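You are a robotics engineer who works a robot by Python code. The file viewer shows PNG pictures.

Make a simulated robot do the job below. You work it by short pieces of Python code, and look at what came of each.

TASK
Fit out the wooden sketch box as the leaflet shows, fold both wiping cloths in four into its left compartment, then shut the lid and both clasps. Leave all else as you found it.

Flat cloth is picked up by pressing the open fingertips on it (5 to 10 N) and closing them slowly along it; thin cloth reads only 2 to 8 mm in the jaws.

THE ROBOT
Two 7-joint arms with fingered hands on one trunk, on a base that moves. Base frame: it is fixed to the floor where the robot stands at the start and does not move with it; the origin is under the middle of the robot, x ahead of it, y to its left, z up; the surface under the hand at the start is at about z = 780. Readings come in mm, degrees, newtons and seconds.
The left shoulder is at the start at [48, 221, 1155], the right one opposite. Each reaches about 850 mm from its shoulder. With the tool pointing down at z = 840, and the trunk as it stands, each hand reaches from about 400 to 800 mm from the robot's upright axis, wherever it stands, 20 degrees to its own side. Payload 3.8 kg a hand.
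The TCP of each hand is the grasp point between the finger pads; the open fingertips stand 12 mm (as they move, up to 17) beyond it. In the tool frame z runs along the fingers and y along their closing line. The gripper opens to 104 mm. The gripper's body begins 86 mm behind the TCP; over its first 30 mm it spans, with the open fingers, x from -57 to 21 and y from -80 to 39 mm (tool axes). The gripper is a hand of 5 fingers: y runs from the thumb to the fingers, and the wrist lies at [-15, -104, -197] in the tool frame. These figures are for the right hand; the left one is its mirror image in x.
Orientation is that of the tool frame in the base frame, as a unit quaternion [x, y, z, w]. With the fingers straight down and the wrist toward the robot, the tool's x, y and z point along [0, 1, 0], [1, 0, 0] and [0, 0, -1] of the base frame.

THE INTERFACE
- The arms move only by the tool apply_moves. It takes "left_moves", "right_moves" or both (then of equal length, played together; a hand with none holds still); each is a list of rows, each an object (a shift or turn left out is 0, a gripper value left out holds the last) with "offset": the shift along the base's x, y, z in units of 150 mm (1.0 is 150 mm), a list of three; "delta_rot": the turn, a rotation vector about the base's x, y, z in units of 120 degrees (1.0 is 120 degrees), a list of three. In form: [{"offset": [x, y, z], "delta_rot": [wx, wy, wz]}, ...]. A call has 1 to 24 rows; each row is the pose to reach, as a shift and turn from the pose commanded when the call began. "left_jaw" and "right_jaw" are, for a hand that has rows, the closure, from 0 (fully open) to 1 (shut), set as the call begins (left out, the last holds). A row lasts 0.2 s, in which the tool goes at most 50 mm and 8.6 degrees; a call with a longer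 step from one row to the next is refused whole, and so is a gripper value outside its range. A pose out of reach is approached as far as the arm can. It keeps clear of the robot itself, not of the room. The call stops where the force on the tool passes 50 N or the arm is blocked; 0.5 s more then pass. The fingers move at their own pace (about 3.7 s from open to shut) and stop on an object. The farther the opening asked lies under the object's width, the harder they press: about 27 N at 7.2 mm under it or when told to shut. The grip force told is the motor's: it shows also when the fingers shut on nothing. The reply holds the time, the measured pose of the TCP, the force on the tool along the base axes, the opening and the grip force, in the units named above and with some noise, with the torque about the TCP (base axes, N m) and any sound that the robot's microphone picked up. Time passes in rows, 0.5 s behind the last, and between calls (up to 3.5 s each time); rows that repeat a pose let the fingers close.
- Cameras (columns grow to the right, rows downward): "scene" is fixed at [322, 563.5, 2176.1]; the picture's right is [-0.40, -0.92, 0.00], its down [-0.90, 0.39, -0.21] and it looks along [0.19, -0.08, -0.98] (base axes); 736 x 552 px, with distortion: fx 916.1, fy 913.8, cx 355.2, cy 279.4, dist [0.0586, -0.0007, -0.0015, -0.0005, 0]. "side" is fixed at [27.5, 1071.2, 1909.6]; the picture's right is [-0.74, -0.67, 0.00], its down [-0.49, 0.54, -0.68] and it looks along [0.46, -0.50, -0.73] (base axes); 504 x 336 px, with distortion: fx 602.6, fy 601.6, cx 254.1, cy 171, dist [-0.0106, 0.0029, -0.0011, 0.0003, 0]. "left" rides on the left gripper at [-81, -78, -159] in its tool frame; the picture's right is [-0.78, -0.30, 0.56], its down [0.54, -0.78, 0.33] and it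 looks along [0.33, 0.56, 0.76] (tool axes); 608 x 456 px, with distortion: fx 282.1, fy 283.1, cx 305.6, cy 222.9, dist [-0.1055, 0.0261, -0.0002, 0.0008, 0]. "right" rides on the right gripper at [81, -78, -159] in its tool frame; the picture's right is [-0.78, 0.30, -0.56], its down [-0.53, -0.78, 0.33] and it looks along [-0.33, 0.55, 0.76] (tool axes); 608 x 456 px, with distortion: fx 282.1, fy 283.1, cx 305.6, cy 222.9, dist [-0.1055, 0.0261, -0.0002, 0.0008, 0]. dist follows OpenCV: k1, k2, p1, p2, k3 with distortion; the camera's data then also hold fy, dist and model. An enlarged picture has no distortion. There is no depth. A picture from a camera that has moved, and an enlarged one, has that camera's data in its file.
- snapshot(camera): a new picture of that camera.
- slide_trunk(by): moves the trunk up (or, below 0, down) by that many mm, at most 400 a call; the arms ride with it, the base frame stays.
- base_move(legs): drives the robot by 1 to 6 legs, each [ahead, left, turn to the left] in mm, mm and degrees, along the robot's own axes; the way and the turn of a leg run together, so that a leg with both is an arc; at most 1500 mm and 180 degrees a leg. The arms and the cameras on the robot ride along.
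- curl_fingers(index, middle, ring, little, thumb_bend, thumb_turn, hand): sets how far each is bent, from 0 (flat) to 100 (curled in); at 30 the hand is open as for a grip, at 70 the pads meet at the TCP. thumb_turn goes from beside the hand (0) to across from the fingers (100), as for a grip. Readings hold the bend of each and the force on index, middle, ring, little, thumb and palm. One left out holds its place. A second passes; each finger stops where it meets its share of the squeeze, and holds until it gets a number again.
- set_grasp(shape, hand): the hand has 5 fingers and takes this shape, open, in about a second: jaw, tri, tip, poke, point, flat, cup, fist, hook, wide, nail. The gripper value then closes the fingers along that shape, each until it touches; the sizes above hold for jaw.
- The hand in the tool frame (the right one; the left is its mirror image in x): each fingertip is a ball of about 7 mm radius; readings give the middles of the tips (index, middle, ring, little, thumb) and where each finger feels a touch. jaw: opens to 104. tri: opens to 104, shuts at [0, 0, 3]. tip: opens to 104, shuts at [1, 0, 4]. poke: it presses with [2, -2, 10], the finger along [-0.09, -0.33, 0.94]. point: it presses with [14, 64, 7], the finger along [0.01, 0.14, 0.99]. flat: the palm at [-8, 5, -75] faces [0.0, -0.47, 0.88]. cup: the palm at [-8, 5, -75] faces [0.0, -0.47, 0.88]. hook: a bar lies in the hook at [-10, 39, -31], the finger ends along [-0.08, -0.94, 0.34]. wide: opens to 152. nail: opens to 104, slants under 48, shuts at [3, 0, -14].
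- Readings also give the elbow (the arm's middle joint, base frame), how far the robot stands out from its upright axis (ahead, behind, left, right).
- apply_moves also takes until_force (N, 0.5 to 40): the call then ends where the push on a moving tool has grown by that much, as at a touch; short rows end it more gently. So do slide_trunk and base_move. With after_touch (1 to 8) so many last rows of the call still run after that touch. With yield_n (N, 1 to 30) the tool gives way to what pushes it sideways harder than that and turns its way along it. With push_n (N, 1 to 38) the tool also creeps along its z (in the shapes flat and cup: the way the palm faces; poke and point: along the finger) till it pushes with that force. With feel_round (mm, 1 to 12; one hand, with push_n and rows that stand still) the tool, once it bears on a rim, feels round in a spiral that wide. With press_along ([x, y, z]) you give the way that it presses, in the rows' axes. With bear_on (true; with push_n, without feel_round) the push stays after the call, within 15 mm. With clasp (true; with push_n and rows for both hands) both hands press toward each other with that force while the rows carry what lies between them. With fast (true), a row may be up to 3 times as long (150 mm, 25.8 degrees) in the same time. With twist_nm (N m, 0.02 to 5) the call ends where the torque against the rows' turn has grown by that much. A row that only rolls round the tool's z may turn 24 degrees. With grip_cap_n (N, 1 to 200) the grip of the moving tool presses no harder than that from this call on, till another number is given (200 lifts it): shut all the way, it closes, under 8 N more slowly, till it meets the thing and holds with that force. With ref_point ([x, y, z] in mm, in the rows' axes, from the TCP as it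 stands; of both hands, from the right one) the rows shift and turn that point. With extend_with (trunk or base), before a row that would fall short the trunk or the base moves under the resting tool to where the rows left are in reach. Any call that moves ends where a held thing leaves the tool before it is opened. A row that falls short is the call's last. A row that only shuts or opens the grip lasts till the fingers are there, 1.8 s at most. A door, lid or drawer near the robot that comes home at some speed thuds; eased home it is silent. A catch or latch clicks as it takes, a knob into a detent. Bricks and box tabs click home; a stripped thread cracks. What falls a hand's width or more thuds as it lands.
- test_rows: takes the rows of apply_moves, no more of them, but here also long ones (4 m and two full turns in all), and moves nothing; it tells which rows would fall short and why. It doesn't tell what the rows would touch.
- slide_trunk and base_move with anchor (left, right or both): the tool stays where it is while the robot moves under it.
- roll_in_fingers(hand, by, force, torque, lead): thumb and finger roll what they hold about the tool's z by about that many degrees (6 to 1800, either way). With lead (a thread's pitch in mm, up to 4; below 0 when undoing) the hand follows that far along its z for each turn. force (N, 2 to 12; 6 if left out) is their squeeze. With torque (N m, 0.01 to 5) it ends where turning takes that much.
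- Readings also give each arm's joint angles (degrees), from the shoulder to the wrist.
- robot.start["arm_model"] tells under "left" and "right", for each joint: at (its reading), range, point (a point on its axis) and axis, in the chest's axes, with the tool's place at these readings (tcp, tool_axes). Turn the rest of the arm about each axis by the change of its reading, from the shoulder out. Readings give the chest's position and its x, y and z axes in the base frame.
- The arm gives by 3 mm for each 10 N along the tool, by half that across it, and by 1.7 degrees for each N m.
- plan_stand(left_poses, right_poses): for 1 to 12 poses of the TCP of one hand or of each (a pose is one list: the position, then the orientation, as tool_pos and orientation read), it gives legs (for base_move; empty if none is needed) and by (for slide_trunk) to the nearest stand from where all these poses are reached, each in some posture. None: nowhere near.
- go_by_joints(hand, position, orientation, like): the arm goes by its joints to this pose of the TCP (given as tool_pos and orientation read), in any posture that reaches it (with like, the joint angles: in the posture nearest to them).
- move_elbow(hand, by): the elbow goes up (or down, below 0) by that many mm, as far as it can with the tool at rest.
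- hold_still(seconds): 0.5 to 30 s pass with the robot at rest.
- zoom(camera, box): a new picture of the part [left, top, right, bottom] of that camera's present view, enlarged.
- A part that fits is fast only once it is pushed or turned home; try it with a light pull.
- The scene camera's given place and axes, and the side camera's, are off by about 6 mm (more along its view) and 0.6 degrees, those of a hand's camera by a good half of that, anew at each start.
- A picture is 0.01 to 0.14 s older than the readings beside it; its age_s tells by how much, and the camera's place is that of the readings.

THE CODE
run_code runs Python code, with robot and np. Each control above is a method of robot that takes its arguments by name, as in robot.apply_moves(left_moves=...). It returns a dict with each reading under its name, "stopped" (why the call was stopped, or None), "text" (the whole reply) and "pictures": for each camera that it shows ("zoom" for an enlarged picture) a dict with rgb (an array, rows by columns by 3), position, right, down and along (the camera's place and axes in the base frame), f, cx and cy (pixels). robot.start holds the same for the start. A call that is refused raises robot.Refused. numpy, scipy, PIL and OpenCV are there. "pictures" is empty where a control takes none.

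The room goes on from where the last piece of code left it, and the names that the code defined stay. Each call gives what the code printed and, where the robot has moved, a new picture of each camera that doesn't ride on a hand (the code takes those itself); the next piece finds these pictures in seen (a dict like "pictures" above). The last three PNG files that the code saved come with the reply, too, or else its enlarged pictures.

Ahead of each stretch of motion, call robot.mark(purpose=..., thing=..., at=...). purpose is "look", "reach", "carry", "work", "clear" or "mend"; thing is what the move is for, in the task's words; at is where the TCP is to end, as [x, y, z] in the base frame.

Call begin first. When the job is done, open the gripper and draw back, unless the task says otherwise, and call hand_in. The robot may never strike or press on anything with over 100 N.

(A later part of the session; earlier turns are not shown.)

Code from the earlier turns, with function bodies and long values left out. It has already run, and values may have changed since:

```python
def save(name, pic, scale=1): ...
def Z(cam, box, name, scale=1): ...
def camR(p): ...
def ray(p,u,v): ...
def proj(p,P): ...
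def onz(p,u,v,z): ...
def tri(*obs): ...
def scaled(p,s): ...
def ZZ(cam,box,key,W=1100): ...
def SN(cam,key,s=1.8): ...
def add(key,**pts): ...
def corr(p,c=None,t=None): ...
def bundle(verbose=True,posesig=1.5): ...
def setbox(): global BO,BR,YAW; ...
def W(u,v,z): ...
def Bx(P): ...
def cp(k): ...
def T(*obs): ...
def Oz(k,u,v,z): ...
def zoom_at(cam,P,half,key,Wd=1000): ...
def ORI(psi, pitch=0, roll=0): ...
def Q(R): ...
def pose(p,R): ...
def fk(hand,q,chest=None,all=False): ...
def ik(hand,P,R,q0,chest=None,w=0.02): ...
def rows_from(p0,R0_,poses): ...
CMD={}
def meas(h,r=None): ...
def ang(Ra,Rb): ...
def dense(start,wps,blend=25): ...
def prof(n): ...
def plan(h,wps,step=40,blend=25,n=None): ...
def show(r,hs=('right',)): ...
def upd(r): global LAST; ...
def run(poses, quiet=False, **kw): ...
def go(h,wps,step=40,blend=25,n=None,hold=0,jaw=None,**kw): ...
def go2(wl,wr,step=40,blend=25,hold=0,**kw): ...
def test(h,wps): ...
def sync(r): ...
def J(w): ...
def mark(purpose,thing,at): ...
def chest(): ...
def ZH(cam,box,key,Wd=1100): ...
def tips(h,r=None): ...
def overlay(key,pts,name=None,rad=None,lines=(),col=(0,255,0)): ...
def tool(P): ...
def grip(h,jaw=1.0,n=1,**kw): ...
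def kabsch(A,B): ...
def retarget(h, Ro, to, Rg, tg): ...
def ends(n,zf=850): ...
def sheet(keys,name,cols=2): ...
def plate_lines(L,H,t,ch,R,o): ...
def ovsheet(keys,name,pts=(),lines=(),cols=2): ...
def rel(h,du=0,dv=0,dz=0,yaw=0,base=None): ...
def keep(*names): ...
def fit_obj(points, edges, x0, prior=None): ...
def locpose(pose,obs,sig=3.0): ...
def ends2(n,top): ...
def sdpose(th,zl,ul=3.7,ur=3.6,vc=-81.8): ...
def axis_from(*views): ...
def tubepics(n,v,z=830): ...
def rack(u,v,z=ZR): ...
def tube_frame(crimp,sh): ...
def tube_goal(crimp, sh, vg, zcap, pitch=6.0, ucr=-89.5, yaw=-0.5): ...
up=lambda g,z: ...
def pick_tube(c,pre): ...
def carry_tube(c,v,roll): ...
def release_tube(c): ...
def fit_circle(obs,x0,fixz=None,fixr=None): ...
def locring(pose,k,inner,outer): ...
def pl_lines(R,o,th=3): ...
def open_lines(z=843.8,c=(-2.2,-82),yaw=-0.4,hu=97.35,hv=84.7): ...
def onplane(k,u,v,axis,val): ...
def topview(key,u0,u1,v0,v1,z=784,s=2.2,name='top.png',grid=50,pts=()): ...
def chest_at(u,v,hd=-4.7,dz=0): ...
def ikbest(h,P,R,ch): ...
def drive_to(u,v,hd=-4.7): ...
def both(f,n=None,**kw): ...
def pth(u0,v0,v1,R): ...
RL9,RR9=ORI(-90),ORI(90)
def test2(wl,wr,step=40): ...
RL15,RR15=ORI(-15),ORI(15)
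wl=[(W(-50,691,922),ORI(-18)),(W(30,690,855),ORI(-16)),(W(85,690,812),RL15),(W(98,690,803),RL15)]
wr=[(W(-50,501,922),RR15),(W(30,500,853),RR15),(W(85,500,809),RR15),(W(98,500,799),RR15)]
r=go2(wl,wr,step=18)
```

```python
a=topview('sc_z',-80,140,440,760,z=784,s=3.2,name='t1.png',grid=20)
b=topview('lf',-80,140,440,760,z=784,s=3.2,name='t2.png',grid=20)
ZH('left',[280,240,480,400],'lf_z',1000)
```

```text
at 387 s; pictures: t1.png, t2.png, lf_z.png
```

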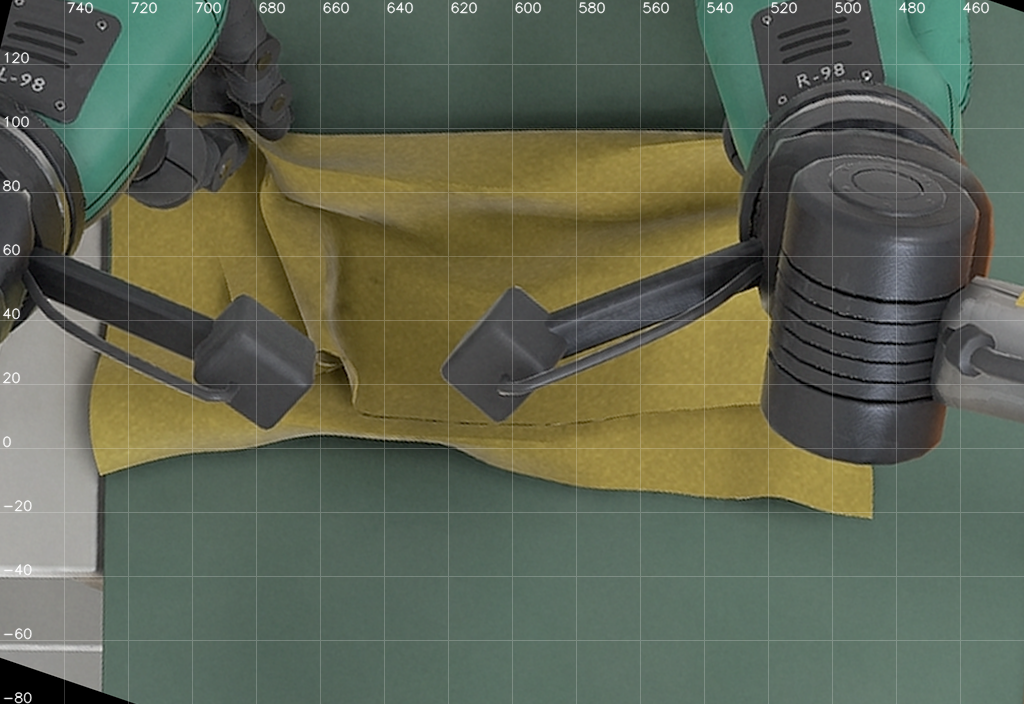

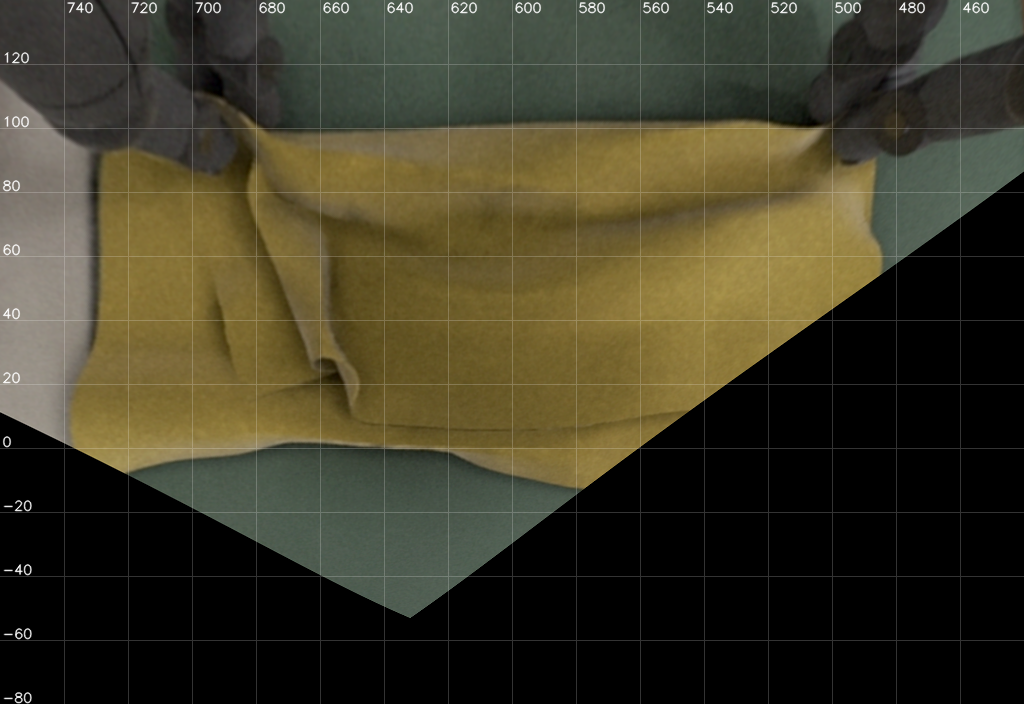

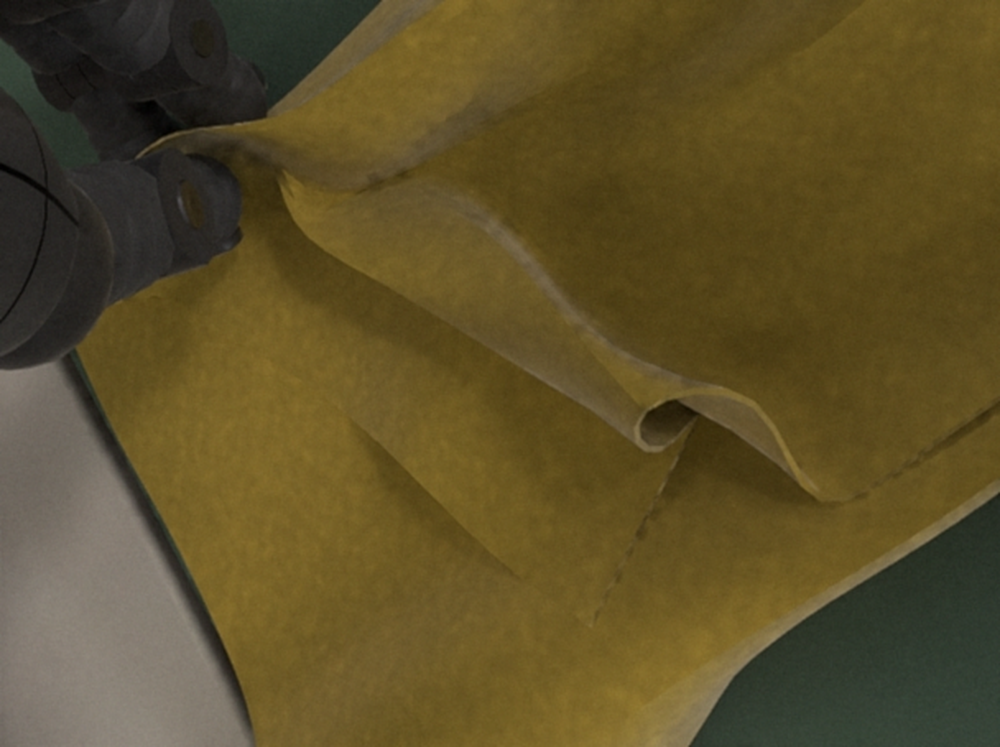

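```python
zoom_at('scene',W(5,660,785),62,'sc_z2',1100)
ZH('left',[380,250,608,456],'lf_z',1000)
ZH('right',[0,120,200,330],'rt_z',800)
```

```text
at 387 s; pictures: sc_z2.png, lf_z.png, rt_z.png
```

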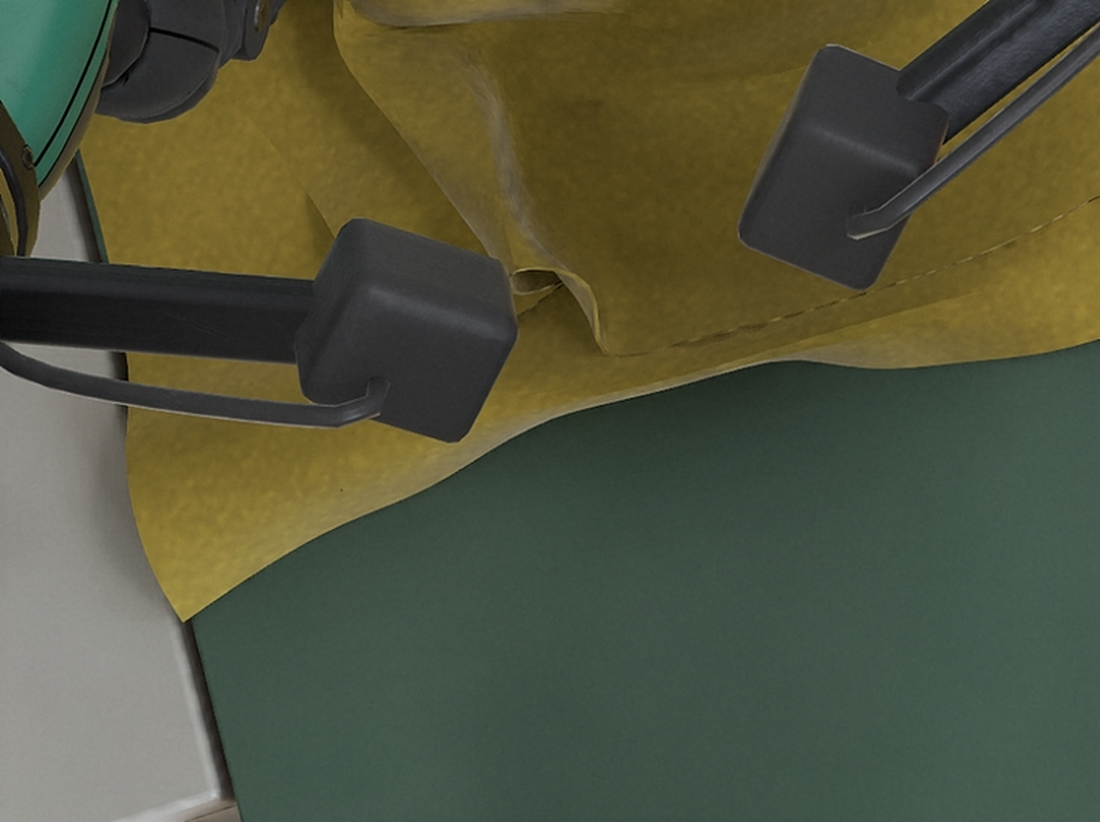

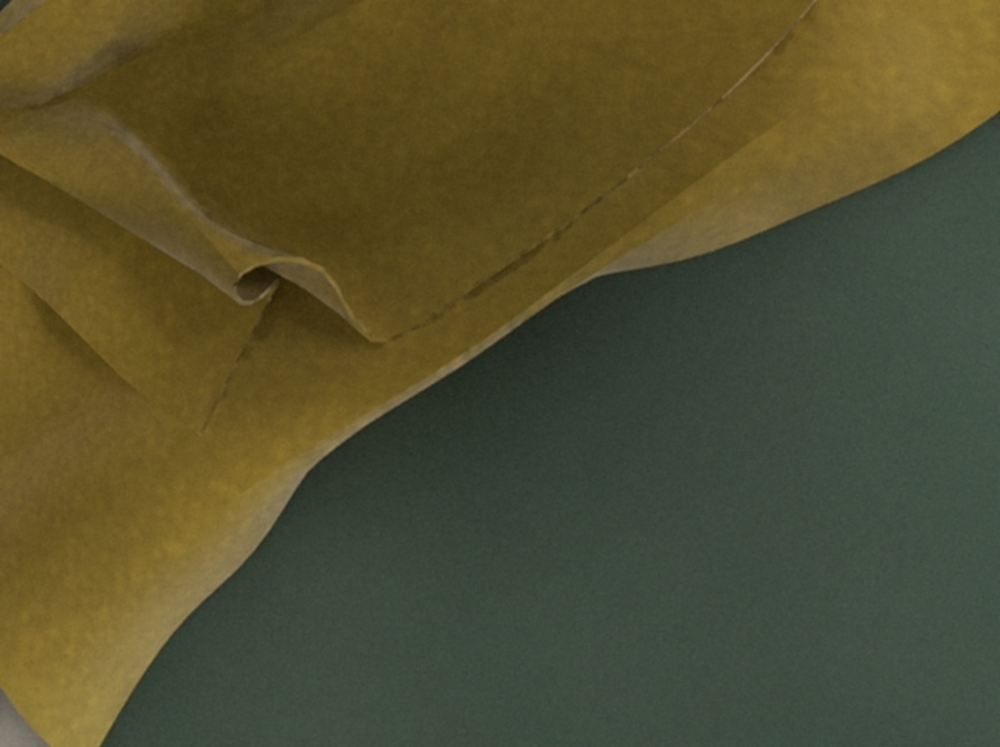

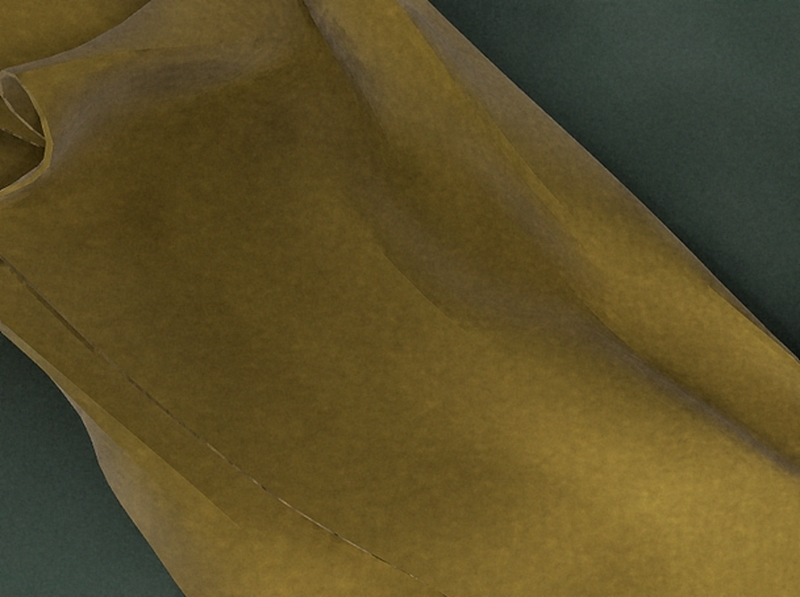

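```python
q=SN('scene','sc',1.6)
print(Oz('sc',120,433,781),Oz('sc',538,334,781), Oz('rt',457,152,781), Oz('lf',477,210,781))
keep()
```

```text
[233.7 613.2 781. ] [197.9 197.7 781. ] [236.3 612.7 781. ] [236.6 619.5 781. ]
at 387 s; pictures: none, as the robot has not moved
```

```python
mark('work','yellow cloth',W(138,492,800))
r=go2([(W(138,682,802),RL15)],[(W(138,492,799),RR15)],step=12)
zoom_at('scene',W(70,600,790),130,'sc_z',1100)
q=SN('right','rt',1.6); q=SN('left','lf',1.6)
a=topview('sc_z',-40,180,440,760,z=784,s=3.2,name='t1.png',grid=20)
keep('t1.png','lf.png')
```

```text
left box [138.1 682.2 800. ] err [ 0.1  0.2 -2. ] [-0.1 -0.1  0. ] F [-1.  -1.   1.1] T [0.01, -0.04, 0.02] w 0.0 g 16.0 ff [0.0, 0.1, 0.0, 0.0, 0.0, 0.0] q [57.4, 50.0, -33.4, 93.6, 55.7, -69.6, 9.3]
right box [137.4 492.1 799.3] err [-0.6  0.2  0.3] [-0.   0.2 -0.2] F [ 0.   0.9 -0.2] T [0.04, -0.02, -0.02] w 0.0 g 16.0 ff [0.0, 0.0, 0.0, 0.1, 0.0, 0.0] q [96.8, 8.7, -88.0, 74.7, 51.2, -67.0, 58.7]
t 388.4 stopped None []
at 388 s; pictures: scene, side, lf.png, t1.png
```

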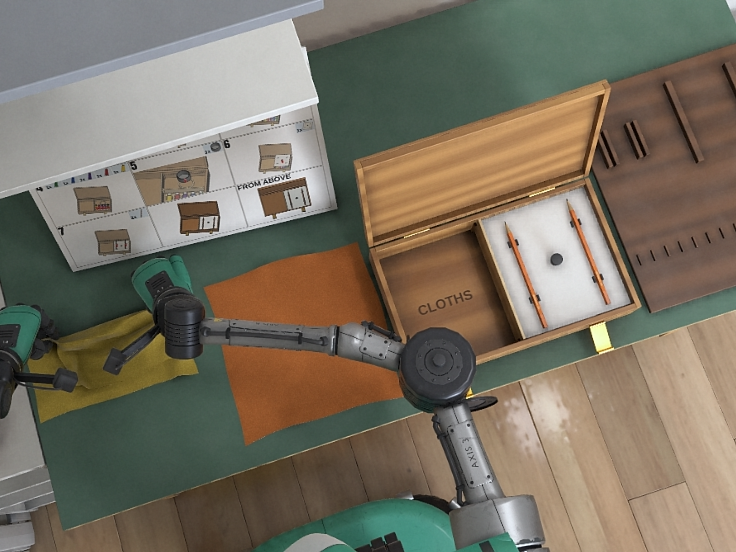

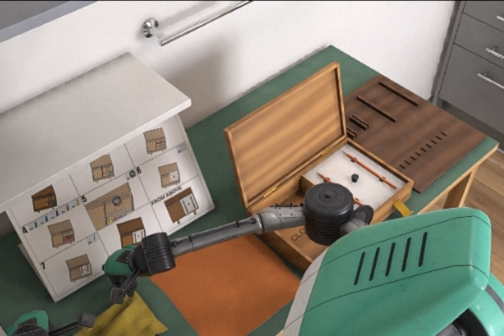

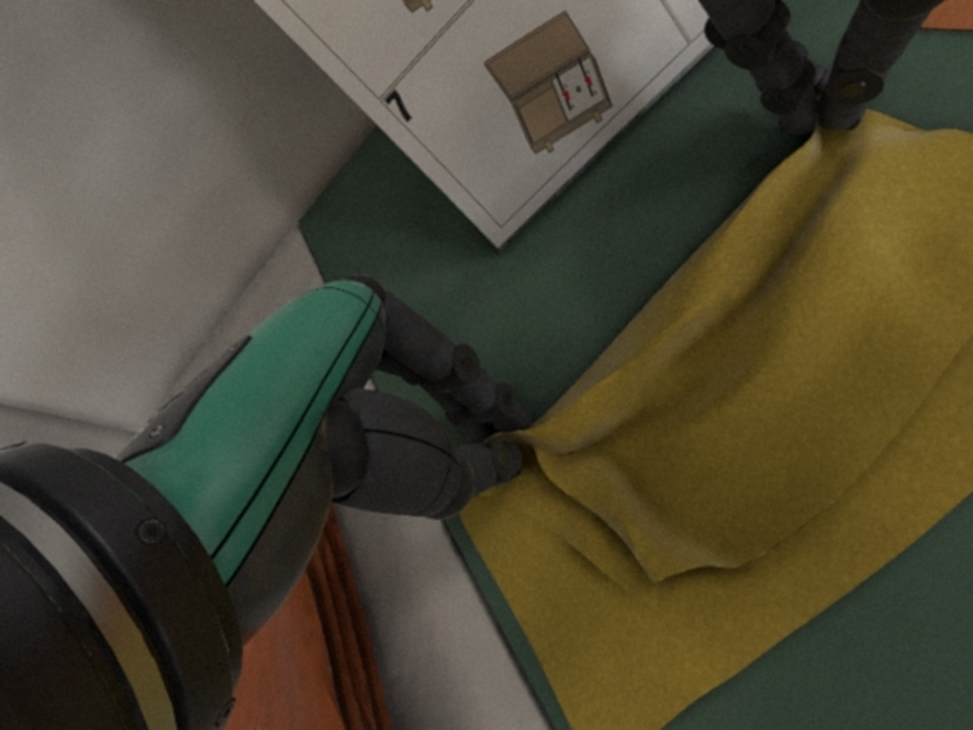

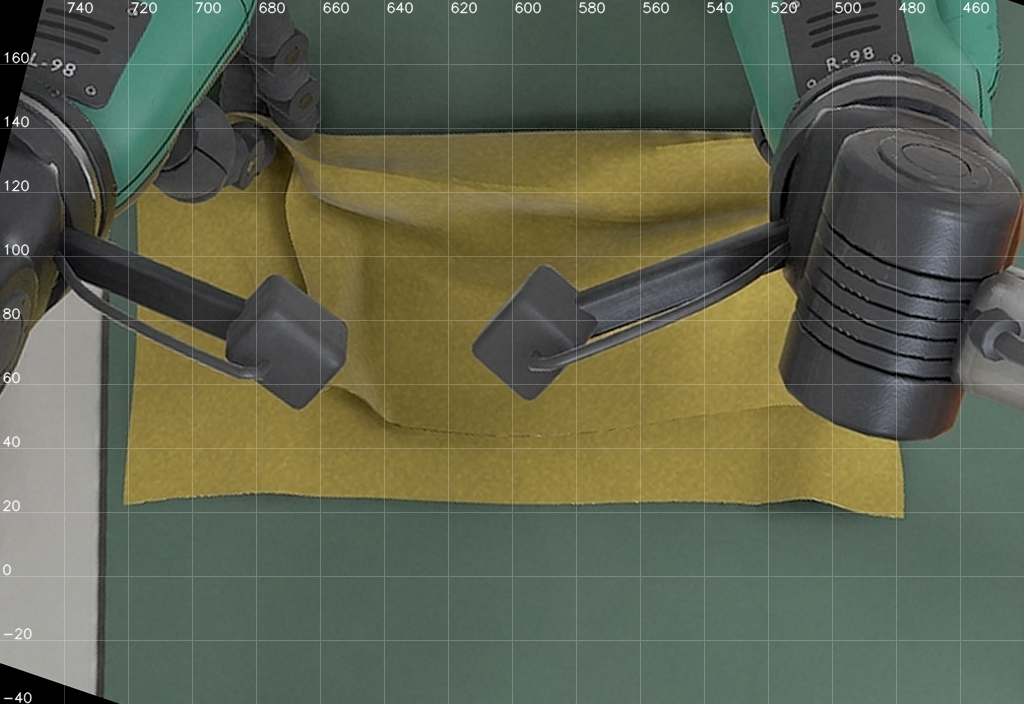

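```python
mark('clear','yellow cloth',W(138,492,845))
r=both(lambda h:[(CMD[h][0]+[0,0,1.5],CMD[h][1])]*4,left_jaw=J(36),right_jaw=J(36))
mark('reach','yellow cloth',W(32,587,830))
wl=[(W(138,684,835),RL15),(W(138,672,862),ORI(-45)),(W(134,625,860),ORI(-80)),(W(131,590,838),RL9)]
wr=[(W(136,492,835),RR15),(W(85,505,862),ORI(45)),(W(38,555,858),ORI(80)),(W(31,586,836),RR9)]
test2(wl,wr,30)
```

```text
left box [138.7 682.7 801. ] err [ 0.7  0.6 -2.5] [-0.1 -0.2  0. ] F [-0.7 -0.1  0.2] T [0.01, -0.08, 0.02] w 37.8 g 0.0 ff [0.1, 0.0, 0.0, 0.0, 0.0, 0.1] q [57.5, 50.0, -33.3, 93.6, 55.7, -69.7, 9.3]
right box [138.  492.  800.7] err [ 0.  -0.   0.2] [-0.   0.2 -0.2] F [-0.1  0.1 -0.3] T [-0.01, -0.02, -0.01] w 35.9 g 0.1 ff [0.0, 0.0, 0.0, 0.0, 0.0, 0.0] q [96.9, 8.7, -87.9, 74.7, 51.2, -67.1, 58.6]
t 389.6 stopped None []
dist [191. 190. 188. 184. 181. 178. 176. 169. 158. 148. 138. 130. 124. 116. 105. 100. 100.]
every row is in reach
left fingertips at the last pose, as now bent (base frame): [[678.0, 813.0, 832.0], [696.0, 811.0, 833.0], [714.0, 842.0, 892.0], [725.0, 843.0, 898.0], [691.0, 864.0, 833.0]]
right fingertips at the last pose, as now bent (base frame): [[581.0, 868.0, 833.0], [599.0, 865.0, 833.0], [612.0, 832.0, 892.0], [623.0, 830.0, 899.0], [586.0, 815.0, 834.0]]
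at 390 s; pictures: scene, side
```

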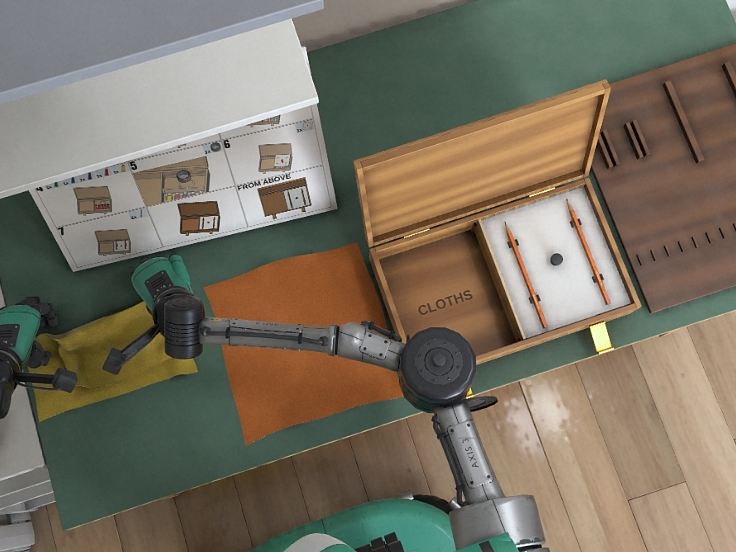

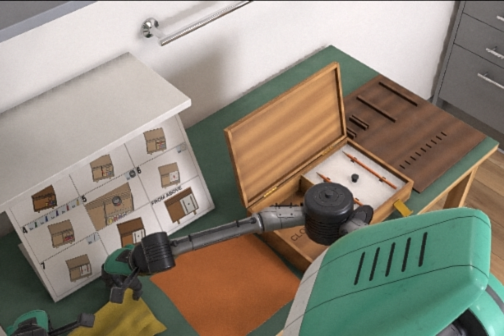

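```python
r=go2(wl,wr,step=30)
zoom_at('scene',W(70,600,790),130,'sc_z',1100)
q=SN('right','rt',1.6); q=SN('left','lf',1.6)
pts=[Bx(tips(h)[i]) for h in('left','right') for i in(0,1,4)]; print(np.round(pts))
a=topview('rt',-20,180,440,760,z=784,s=3.2,name='t1.png',grid=20,pts=pts)
b=topview('lf',-20,180,440,760,z=784,s=3.2,name='t2.png',grid=20,pts=pts)
keep('t1.png','t2.png','lf.png')
```

```text
left box [131.  590.5 836. ] err [ 0.1  0.5 -2. ] [0.1 0.3 0. ] F [-0.2  0.1  0.5] T [0.01, -0.03, 0.0] w 38.2 g 0.0 ff [0.0, 0.0, 0.0, 0.1, 0.0, 0.0] q [78.2, 29.5, -37.9, 61.1, 85.5, -96.7, -68.6]
right box [ 30.6 585.5 835.9] err [-0.4 -0.5 -0.1] [-0.1  0.2 -0.1] F [-0.1  0.2 -0.2] T [-0.02, 0.01, -0.02] w 36.3 g 0.1 ff [0.0, 0.0, 0.0, 0.0, 0.0, 0.1] q [94.4, 1.5, -77.7, 67.9, 92.0, -63.6, -27.8]
t 393.5 stopped None []
[[122. 566. 832.]
 [140. 565. 832.]
 [131. 616. 834.]
 [ 22. 611. 832.]
 [ 39. 611. 832.]
 [ 31. 559. 833.]]
at 393 s; pictures: scene, side, lf.png, t1.png, t2.png
```

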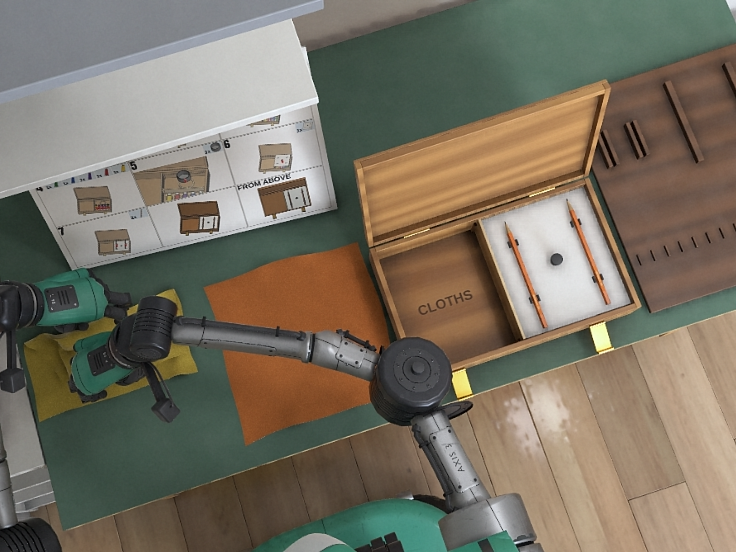

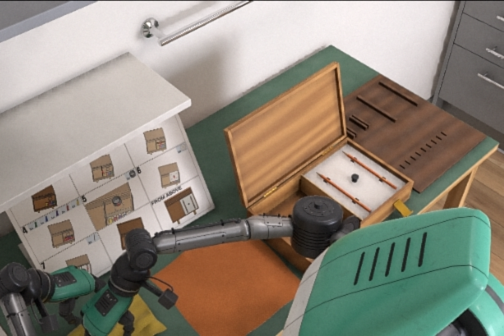

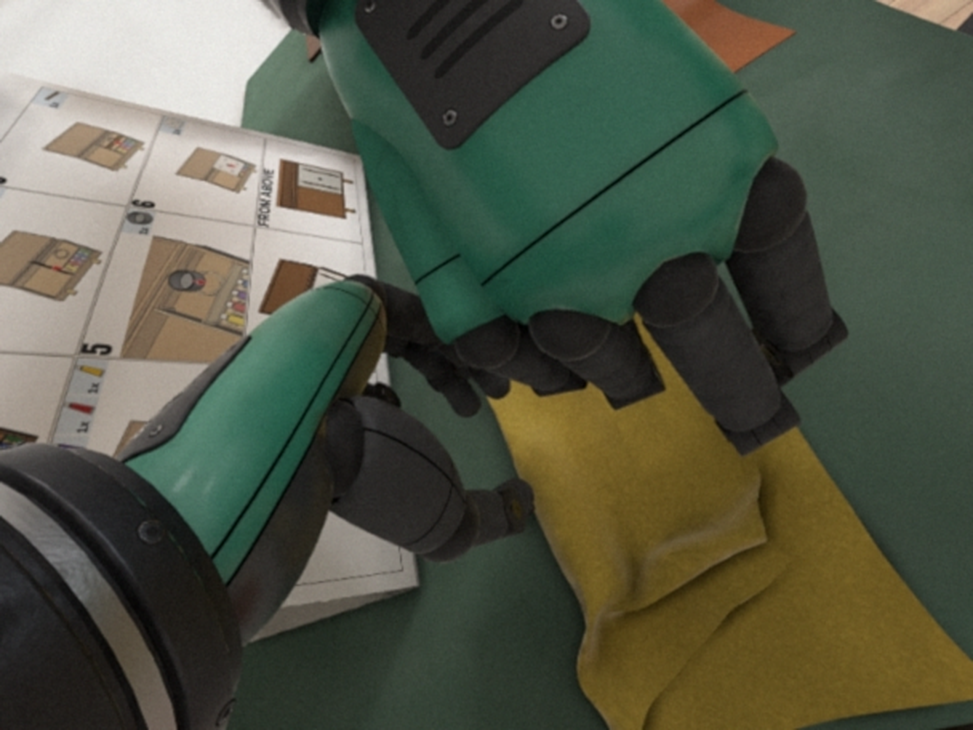

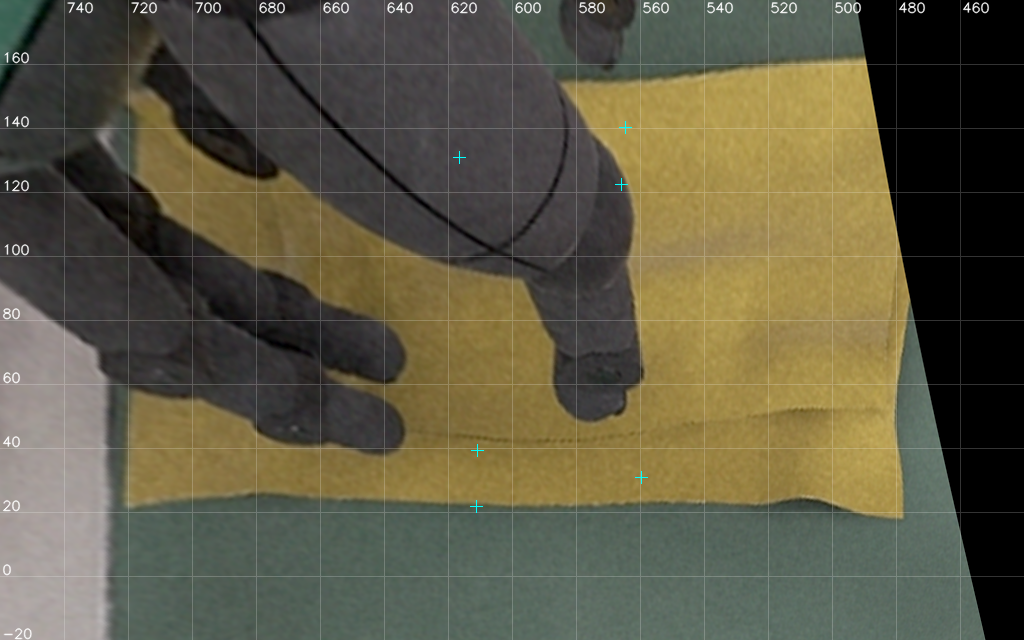

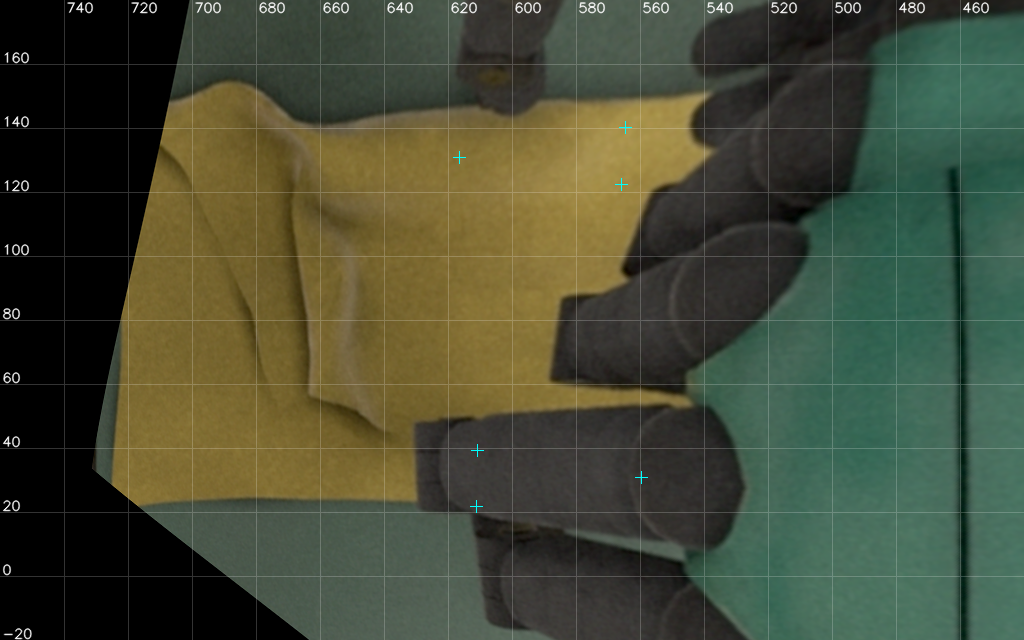

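```python
r=go2([(W(135,586,804),RL9)],[(W(32.5,586,799),RR9)],step=14)
r=both(lambda h:[CMD[h]]*5,push_n=6)
r=both(lambda h:[CMD[h]]*8,push_n=6,left_jaw=1.0,right_jaw=1.0,grip_cap_n=7.5); print(r['left_fingertips'],r['right_fingertips'])
q=SN('right','rt',1.6); q=SN('left','lf',1.6)
```

```text
left box [135.2 586.5 801.1] err [ 0.2  0.5 -2.9] [0.2 0.3 0.1] F [-0.4  0.2  0.5] T [-0.02, -0.06, 0.03] w 34.7 g 5.5 ff [0.1, 0.0, 0.0, 0.0, 0.0, 0.0] q [75.9, 28.2, -38.6, 58.6, 84.2, -93.8, -71.5]
right box [ 32.5 585.9 799.4] err [-0.  -0.1  0.4] [-0.1  0.1 -0.1] F [ 0.   0.  -0.2] T [0.01, 0.01, -0.01] w 36.3 g 0.1 ff [0.0, 0.0, 0.0, 0.0, 0.0, 0.2] q [90.8, 1.2, -78.9, 66.5, 90.2, -61.0, -29.8]
t 394.7 stopped None []
left box [135.2 585.7 795.6] err [0. 0. 0.] [0. 0. 0.] F [0.1 1.  6.7] T [0.03, 0.02, -0.01] w 25.0 g 0.4 ff [0.1, 0.0, 0.1, 0.1, 0.0, 0.0] q [75.3, 28.0, -38.6, 58.3, 84.0, -93.1, -72.2]
right box [ 32.1 586.5 792.4] err [0. 0. 0.] [0. 0. 0.] F [ 0.9 -0.3  7. ] T [0.01, 0.01, -0.04] w 36.3 g 0.0 ff [0.0, 0.0, 0.1, 0.1, 0.1, 0.1] q [89.9, 1.1, -79.0, 66.1, 89.7, -60.3, -30.4]
t 396.2 stopped None []
left box [135.1 585.6 794.4] err [0. 0. 0.] [0. 0. 0.] F [ 0.  -1.2  5.1] T [-0.04, -0.05, 0.03] w 8.6 g 7.6 ff [0.1, 0.0, 0.0, 0.0, 0.0, 0.0] q [75.1, 28.0, -38.5, 58.3, 83.9, -93.0, -72.3]
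right box [ 32.3 585.3 791.5] err [0. 0. 0.] [0. 0. 0.] F [ 1.3 -0.7  5.8] T [-0.04, 0.01, 0.0] w 0.0 g 7.2 ff [0.0, 0.1, 0.0, 0.1, 0.0, 0.0] q [89.8, 1.2, -79.0, 66.2, 89.6, -60.4, -30.4]
t 400.3 stopped None []
[[-8.1, 9.1, 2.8], [7.7, 10.3, 3.7], [25.1, -5.1, -66.8], [37.4, -5.1, -69.9], [-0.3, -4.7, 1.2]] [[7.3, 3.3, 3.0], [-7.6, 0.6, 3.1], [-24.9, -3.9, -66.0], [-36.7, -4.5, -70.7], [1.7, -3.7, 1.4]]
at 400 s; pictures: scene, side, rt.png, lf.png
```

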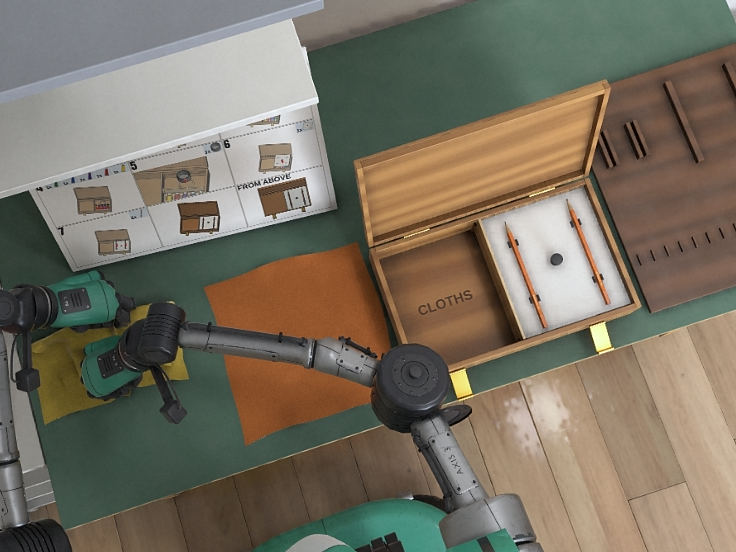

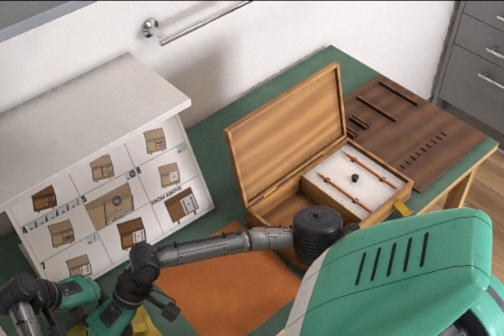

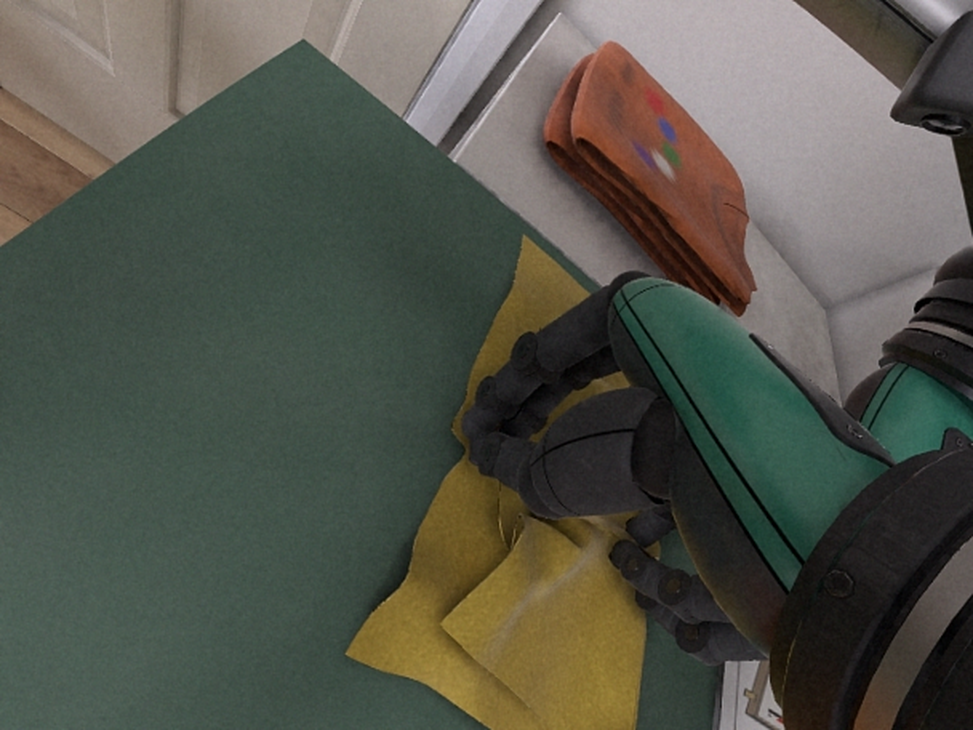

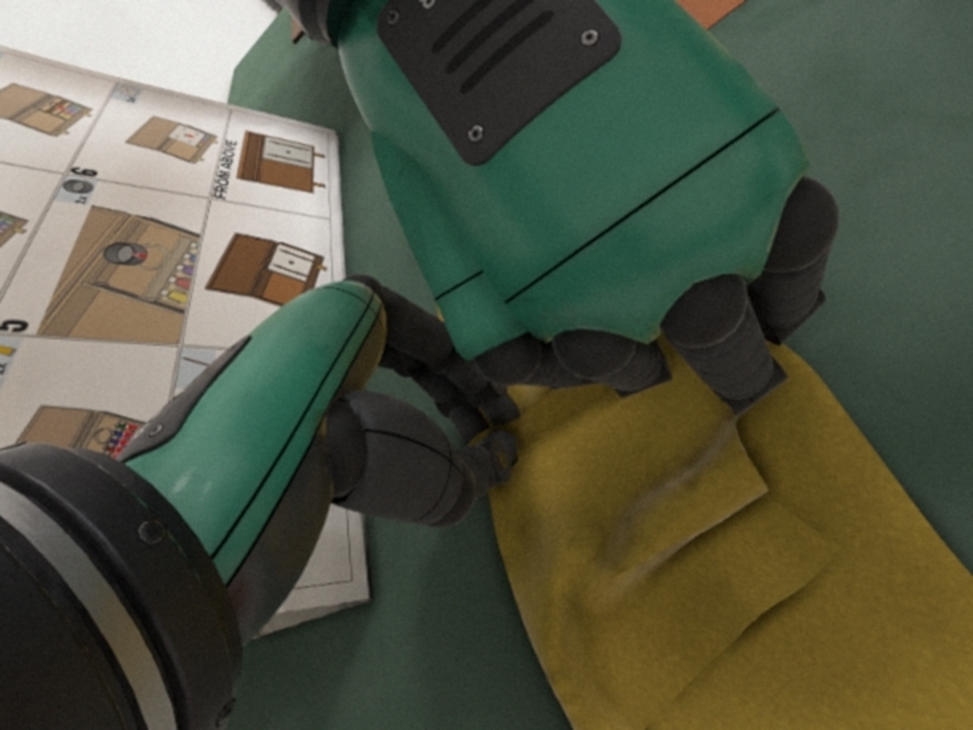

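```python
ZH('right',[250,220,390,350],'rt_z',1000)
a=topview('rt',-20,180,440,760,z=784,s=3.2,name='t1.png',grid=20)
zoom_at('scene',W(60,570,790),90,'sc_z',1100)
```

```text
at 400 s; pictures: rt_z.png, t1.png, sc_z.png
```

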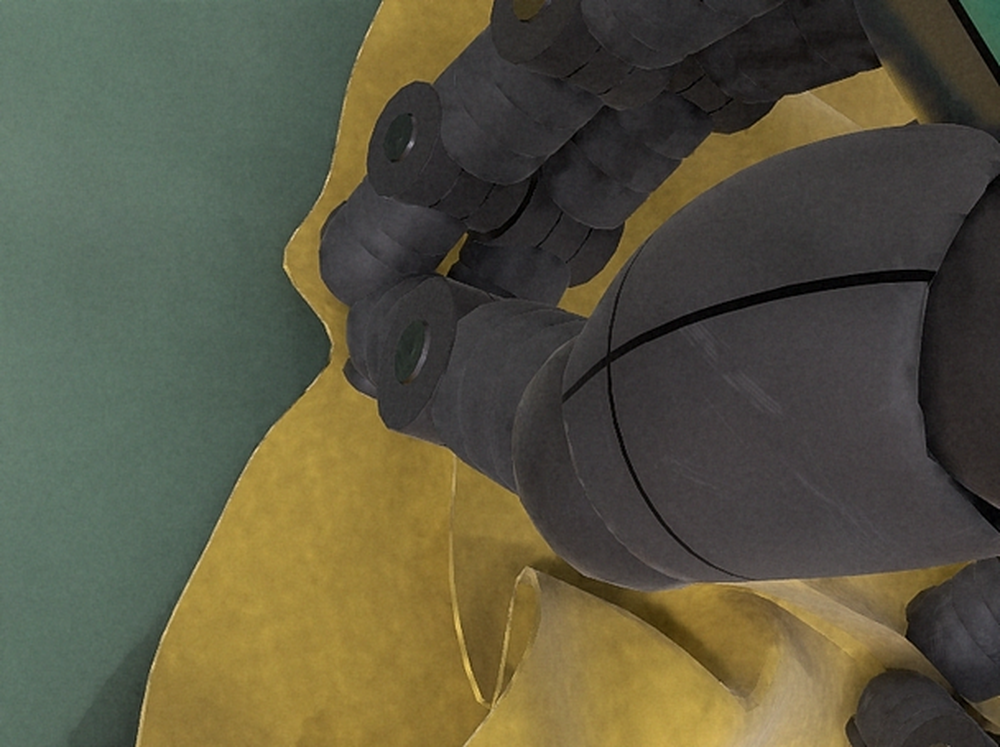

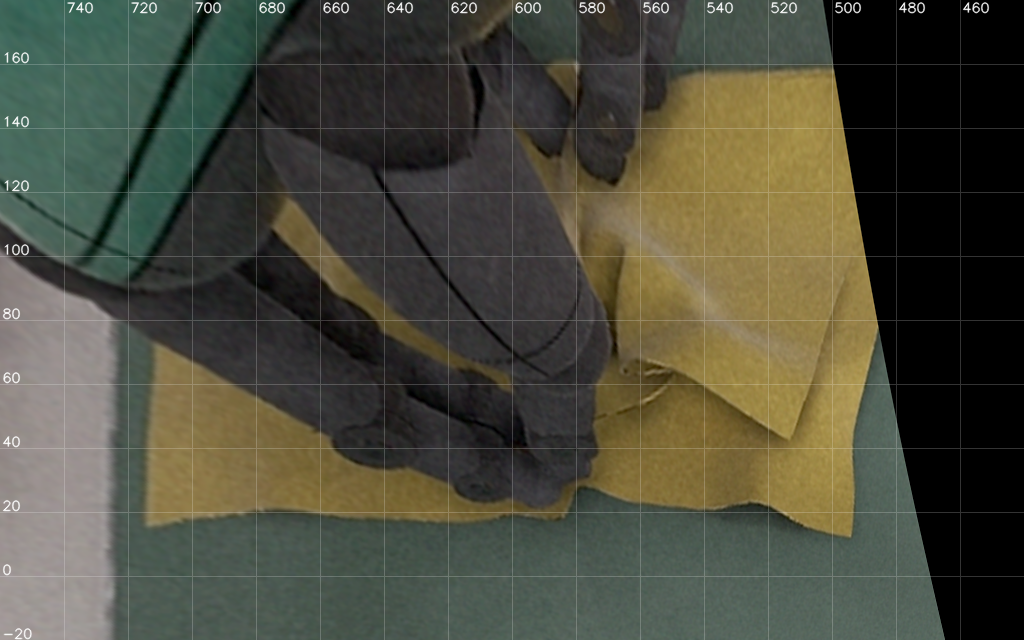

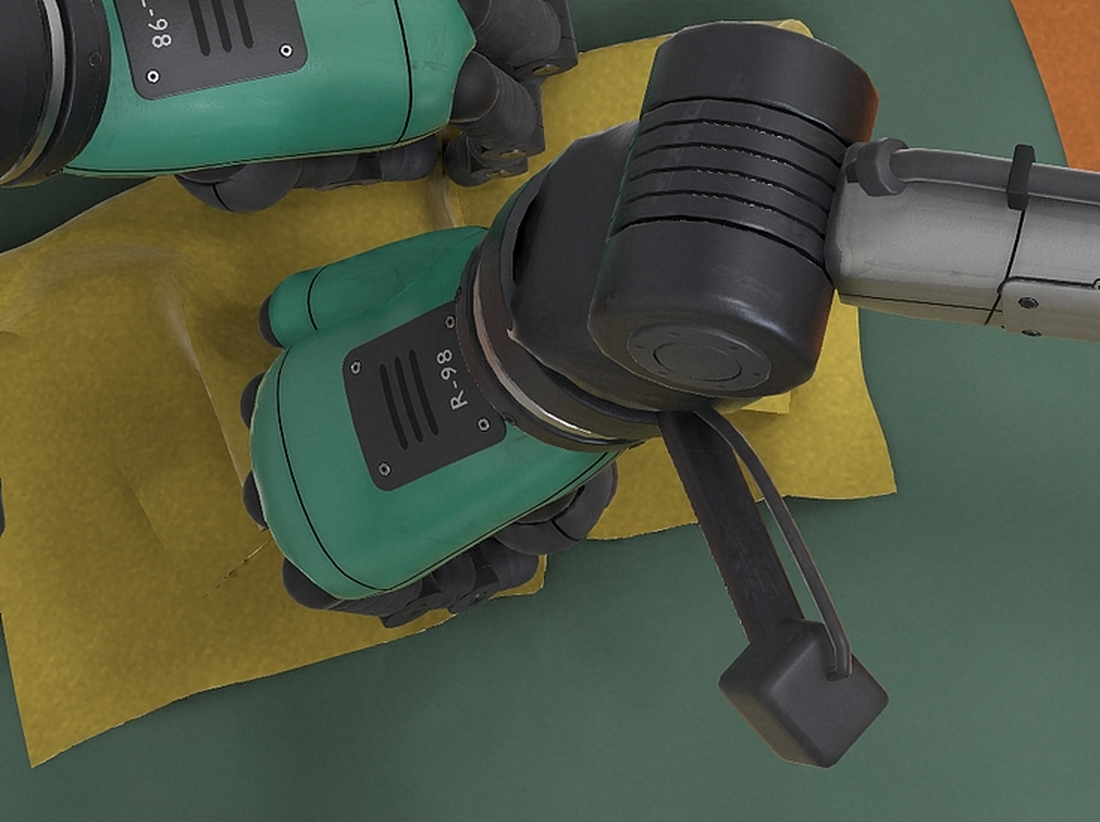

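```python
mark('work','yellow cloth',W(32,586,825))
r=go2([(W(135,586,828),RL9)],[(W(33,586,822),RR9)],step=10,grip_cap_n=14); print(r['left_fingertips'],r['right_fingertips'])
q=SN('right','rt',1.6); q=SN('left','lf',1.6)
ZH('right',[220,200,420,400],'rt_z',1000)
```

```text
left box [135.4 587.  823.9] err [ 0.5  0.9 -4.1] [0.1 0.2 0.1] F [-0.4  0.3  0.1] T [-0.03, -0.05, 0.01] w 3.5 g 14.1 ff [0.0, 0.0, 0.0, 0.1, 0.0, 0.1] q [77.5, 28.3, -37.7, 59.6, 84.3, -95.7, -69.8]
right box [ 33.  586.2 818. ] err [ 0.1  0.2 -4. ] [-0.1  0.1 -0.2] F [ 0.1  0.  -0.3] T [0.0, 0.02, 0.0] w 0.0 g 2.9 ff [0.0, 0.0, 0.1, 0.0, 0.0, 0.0] q [92.0, 1.0, -77.3, 66.8, 90.2, -62.9, -29.0]
t 401.8 stopped None []
[[-8.9, 9.3, 4.2], [10.8, 5.8, 2.2], [25.1, -5.1, -66.8], [37.4, -5.1, -69.9], [-1.3, -3.2, 1.7]] [[9.2, 5.1, 4.1], [-8.7, 0.2, 3.6], [-24.9, -3.9, -66.0], [-36.7, -4.5, -70.7], [0.5, -2.8, 2.6]]
at 402 s; pictures: scene, side, rt.png, lf.png, rt_z.png
```

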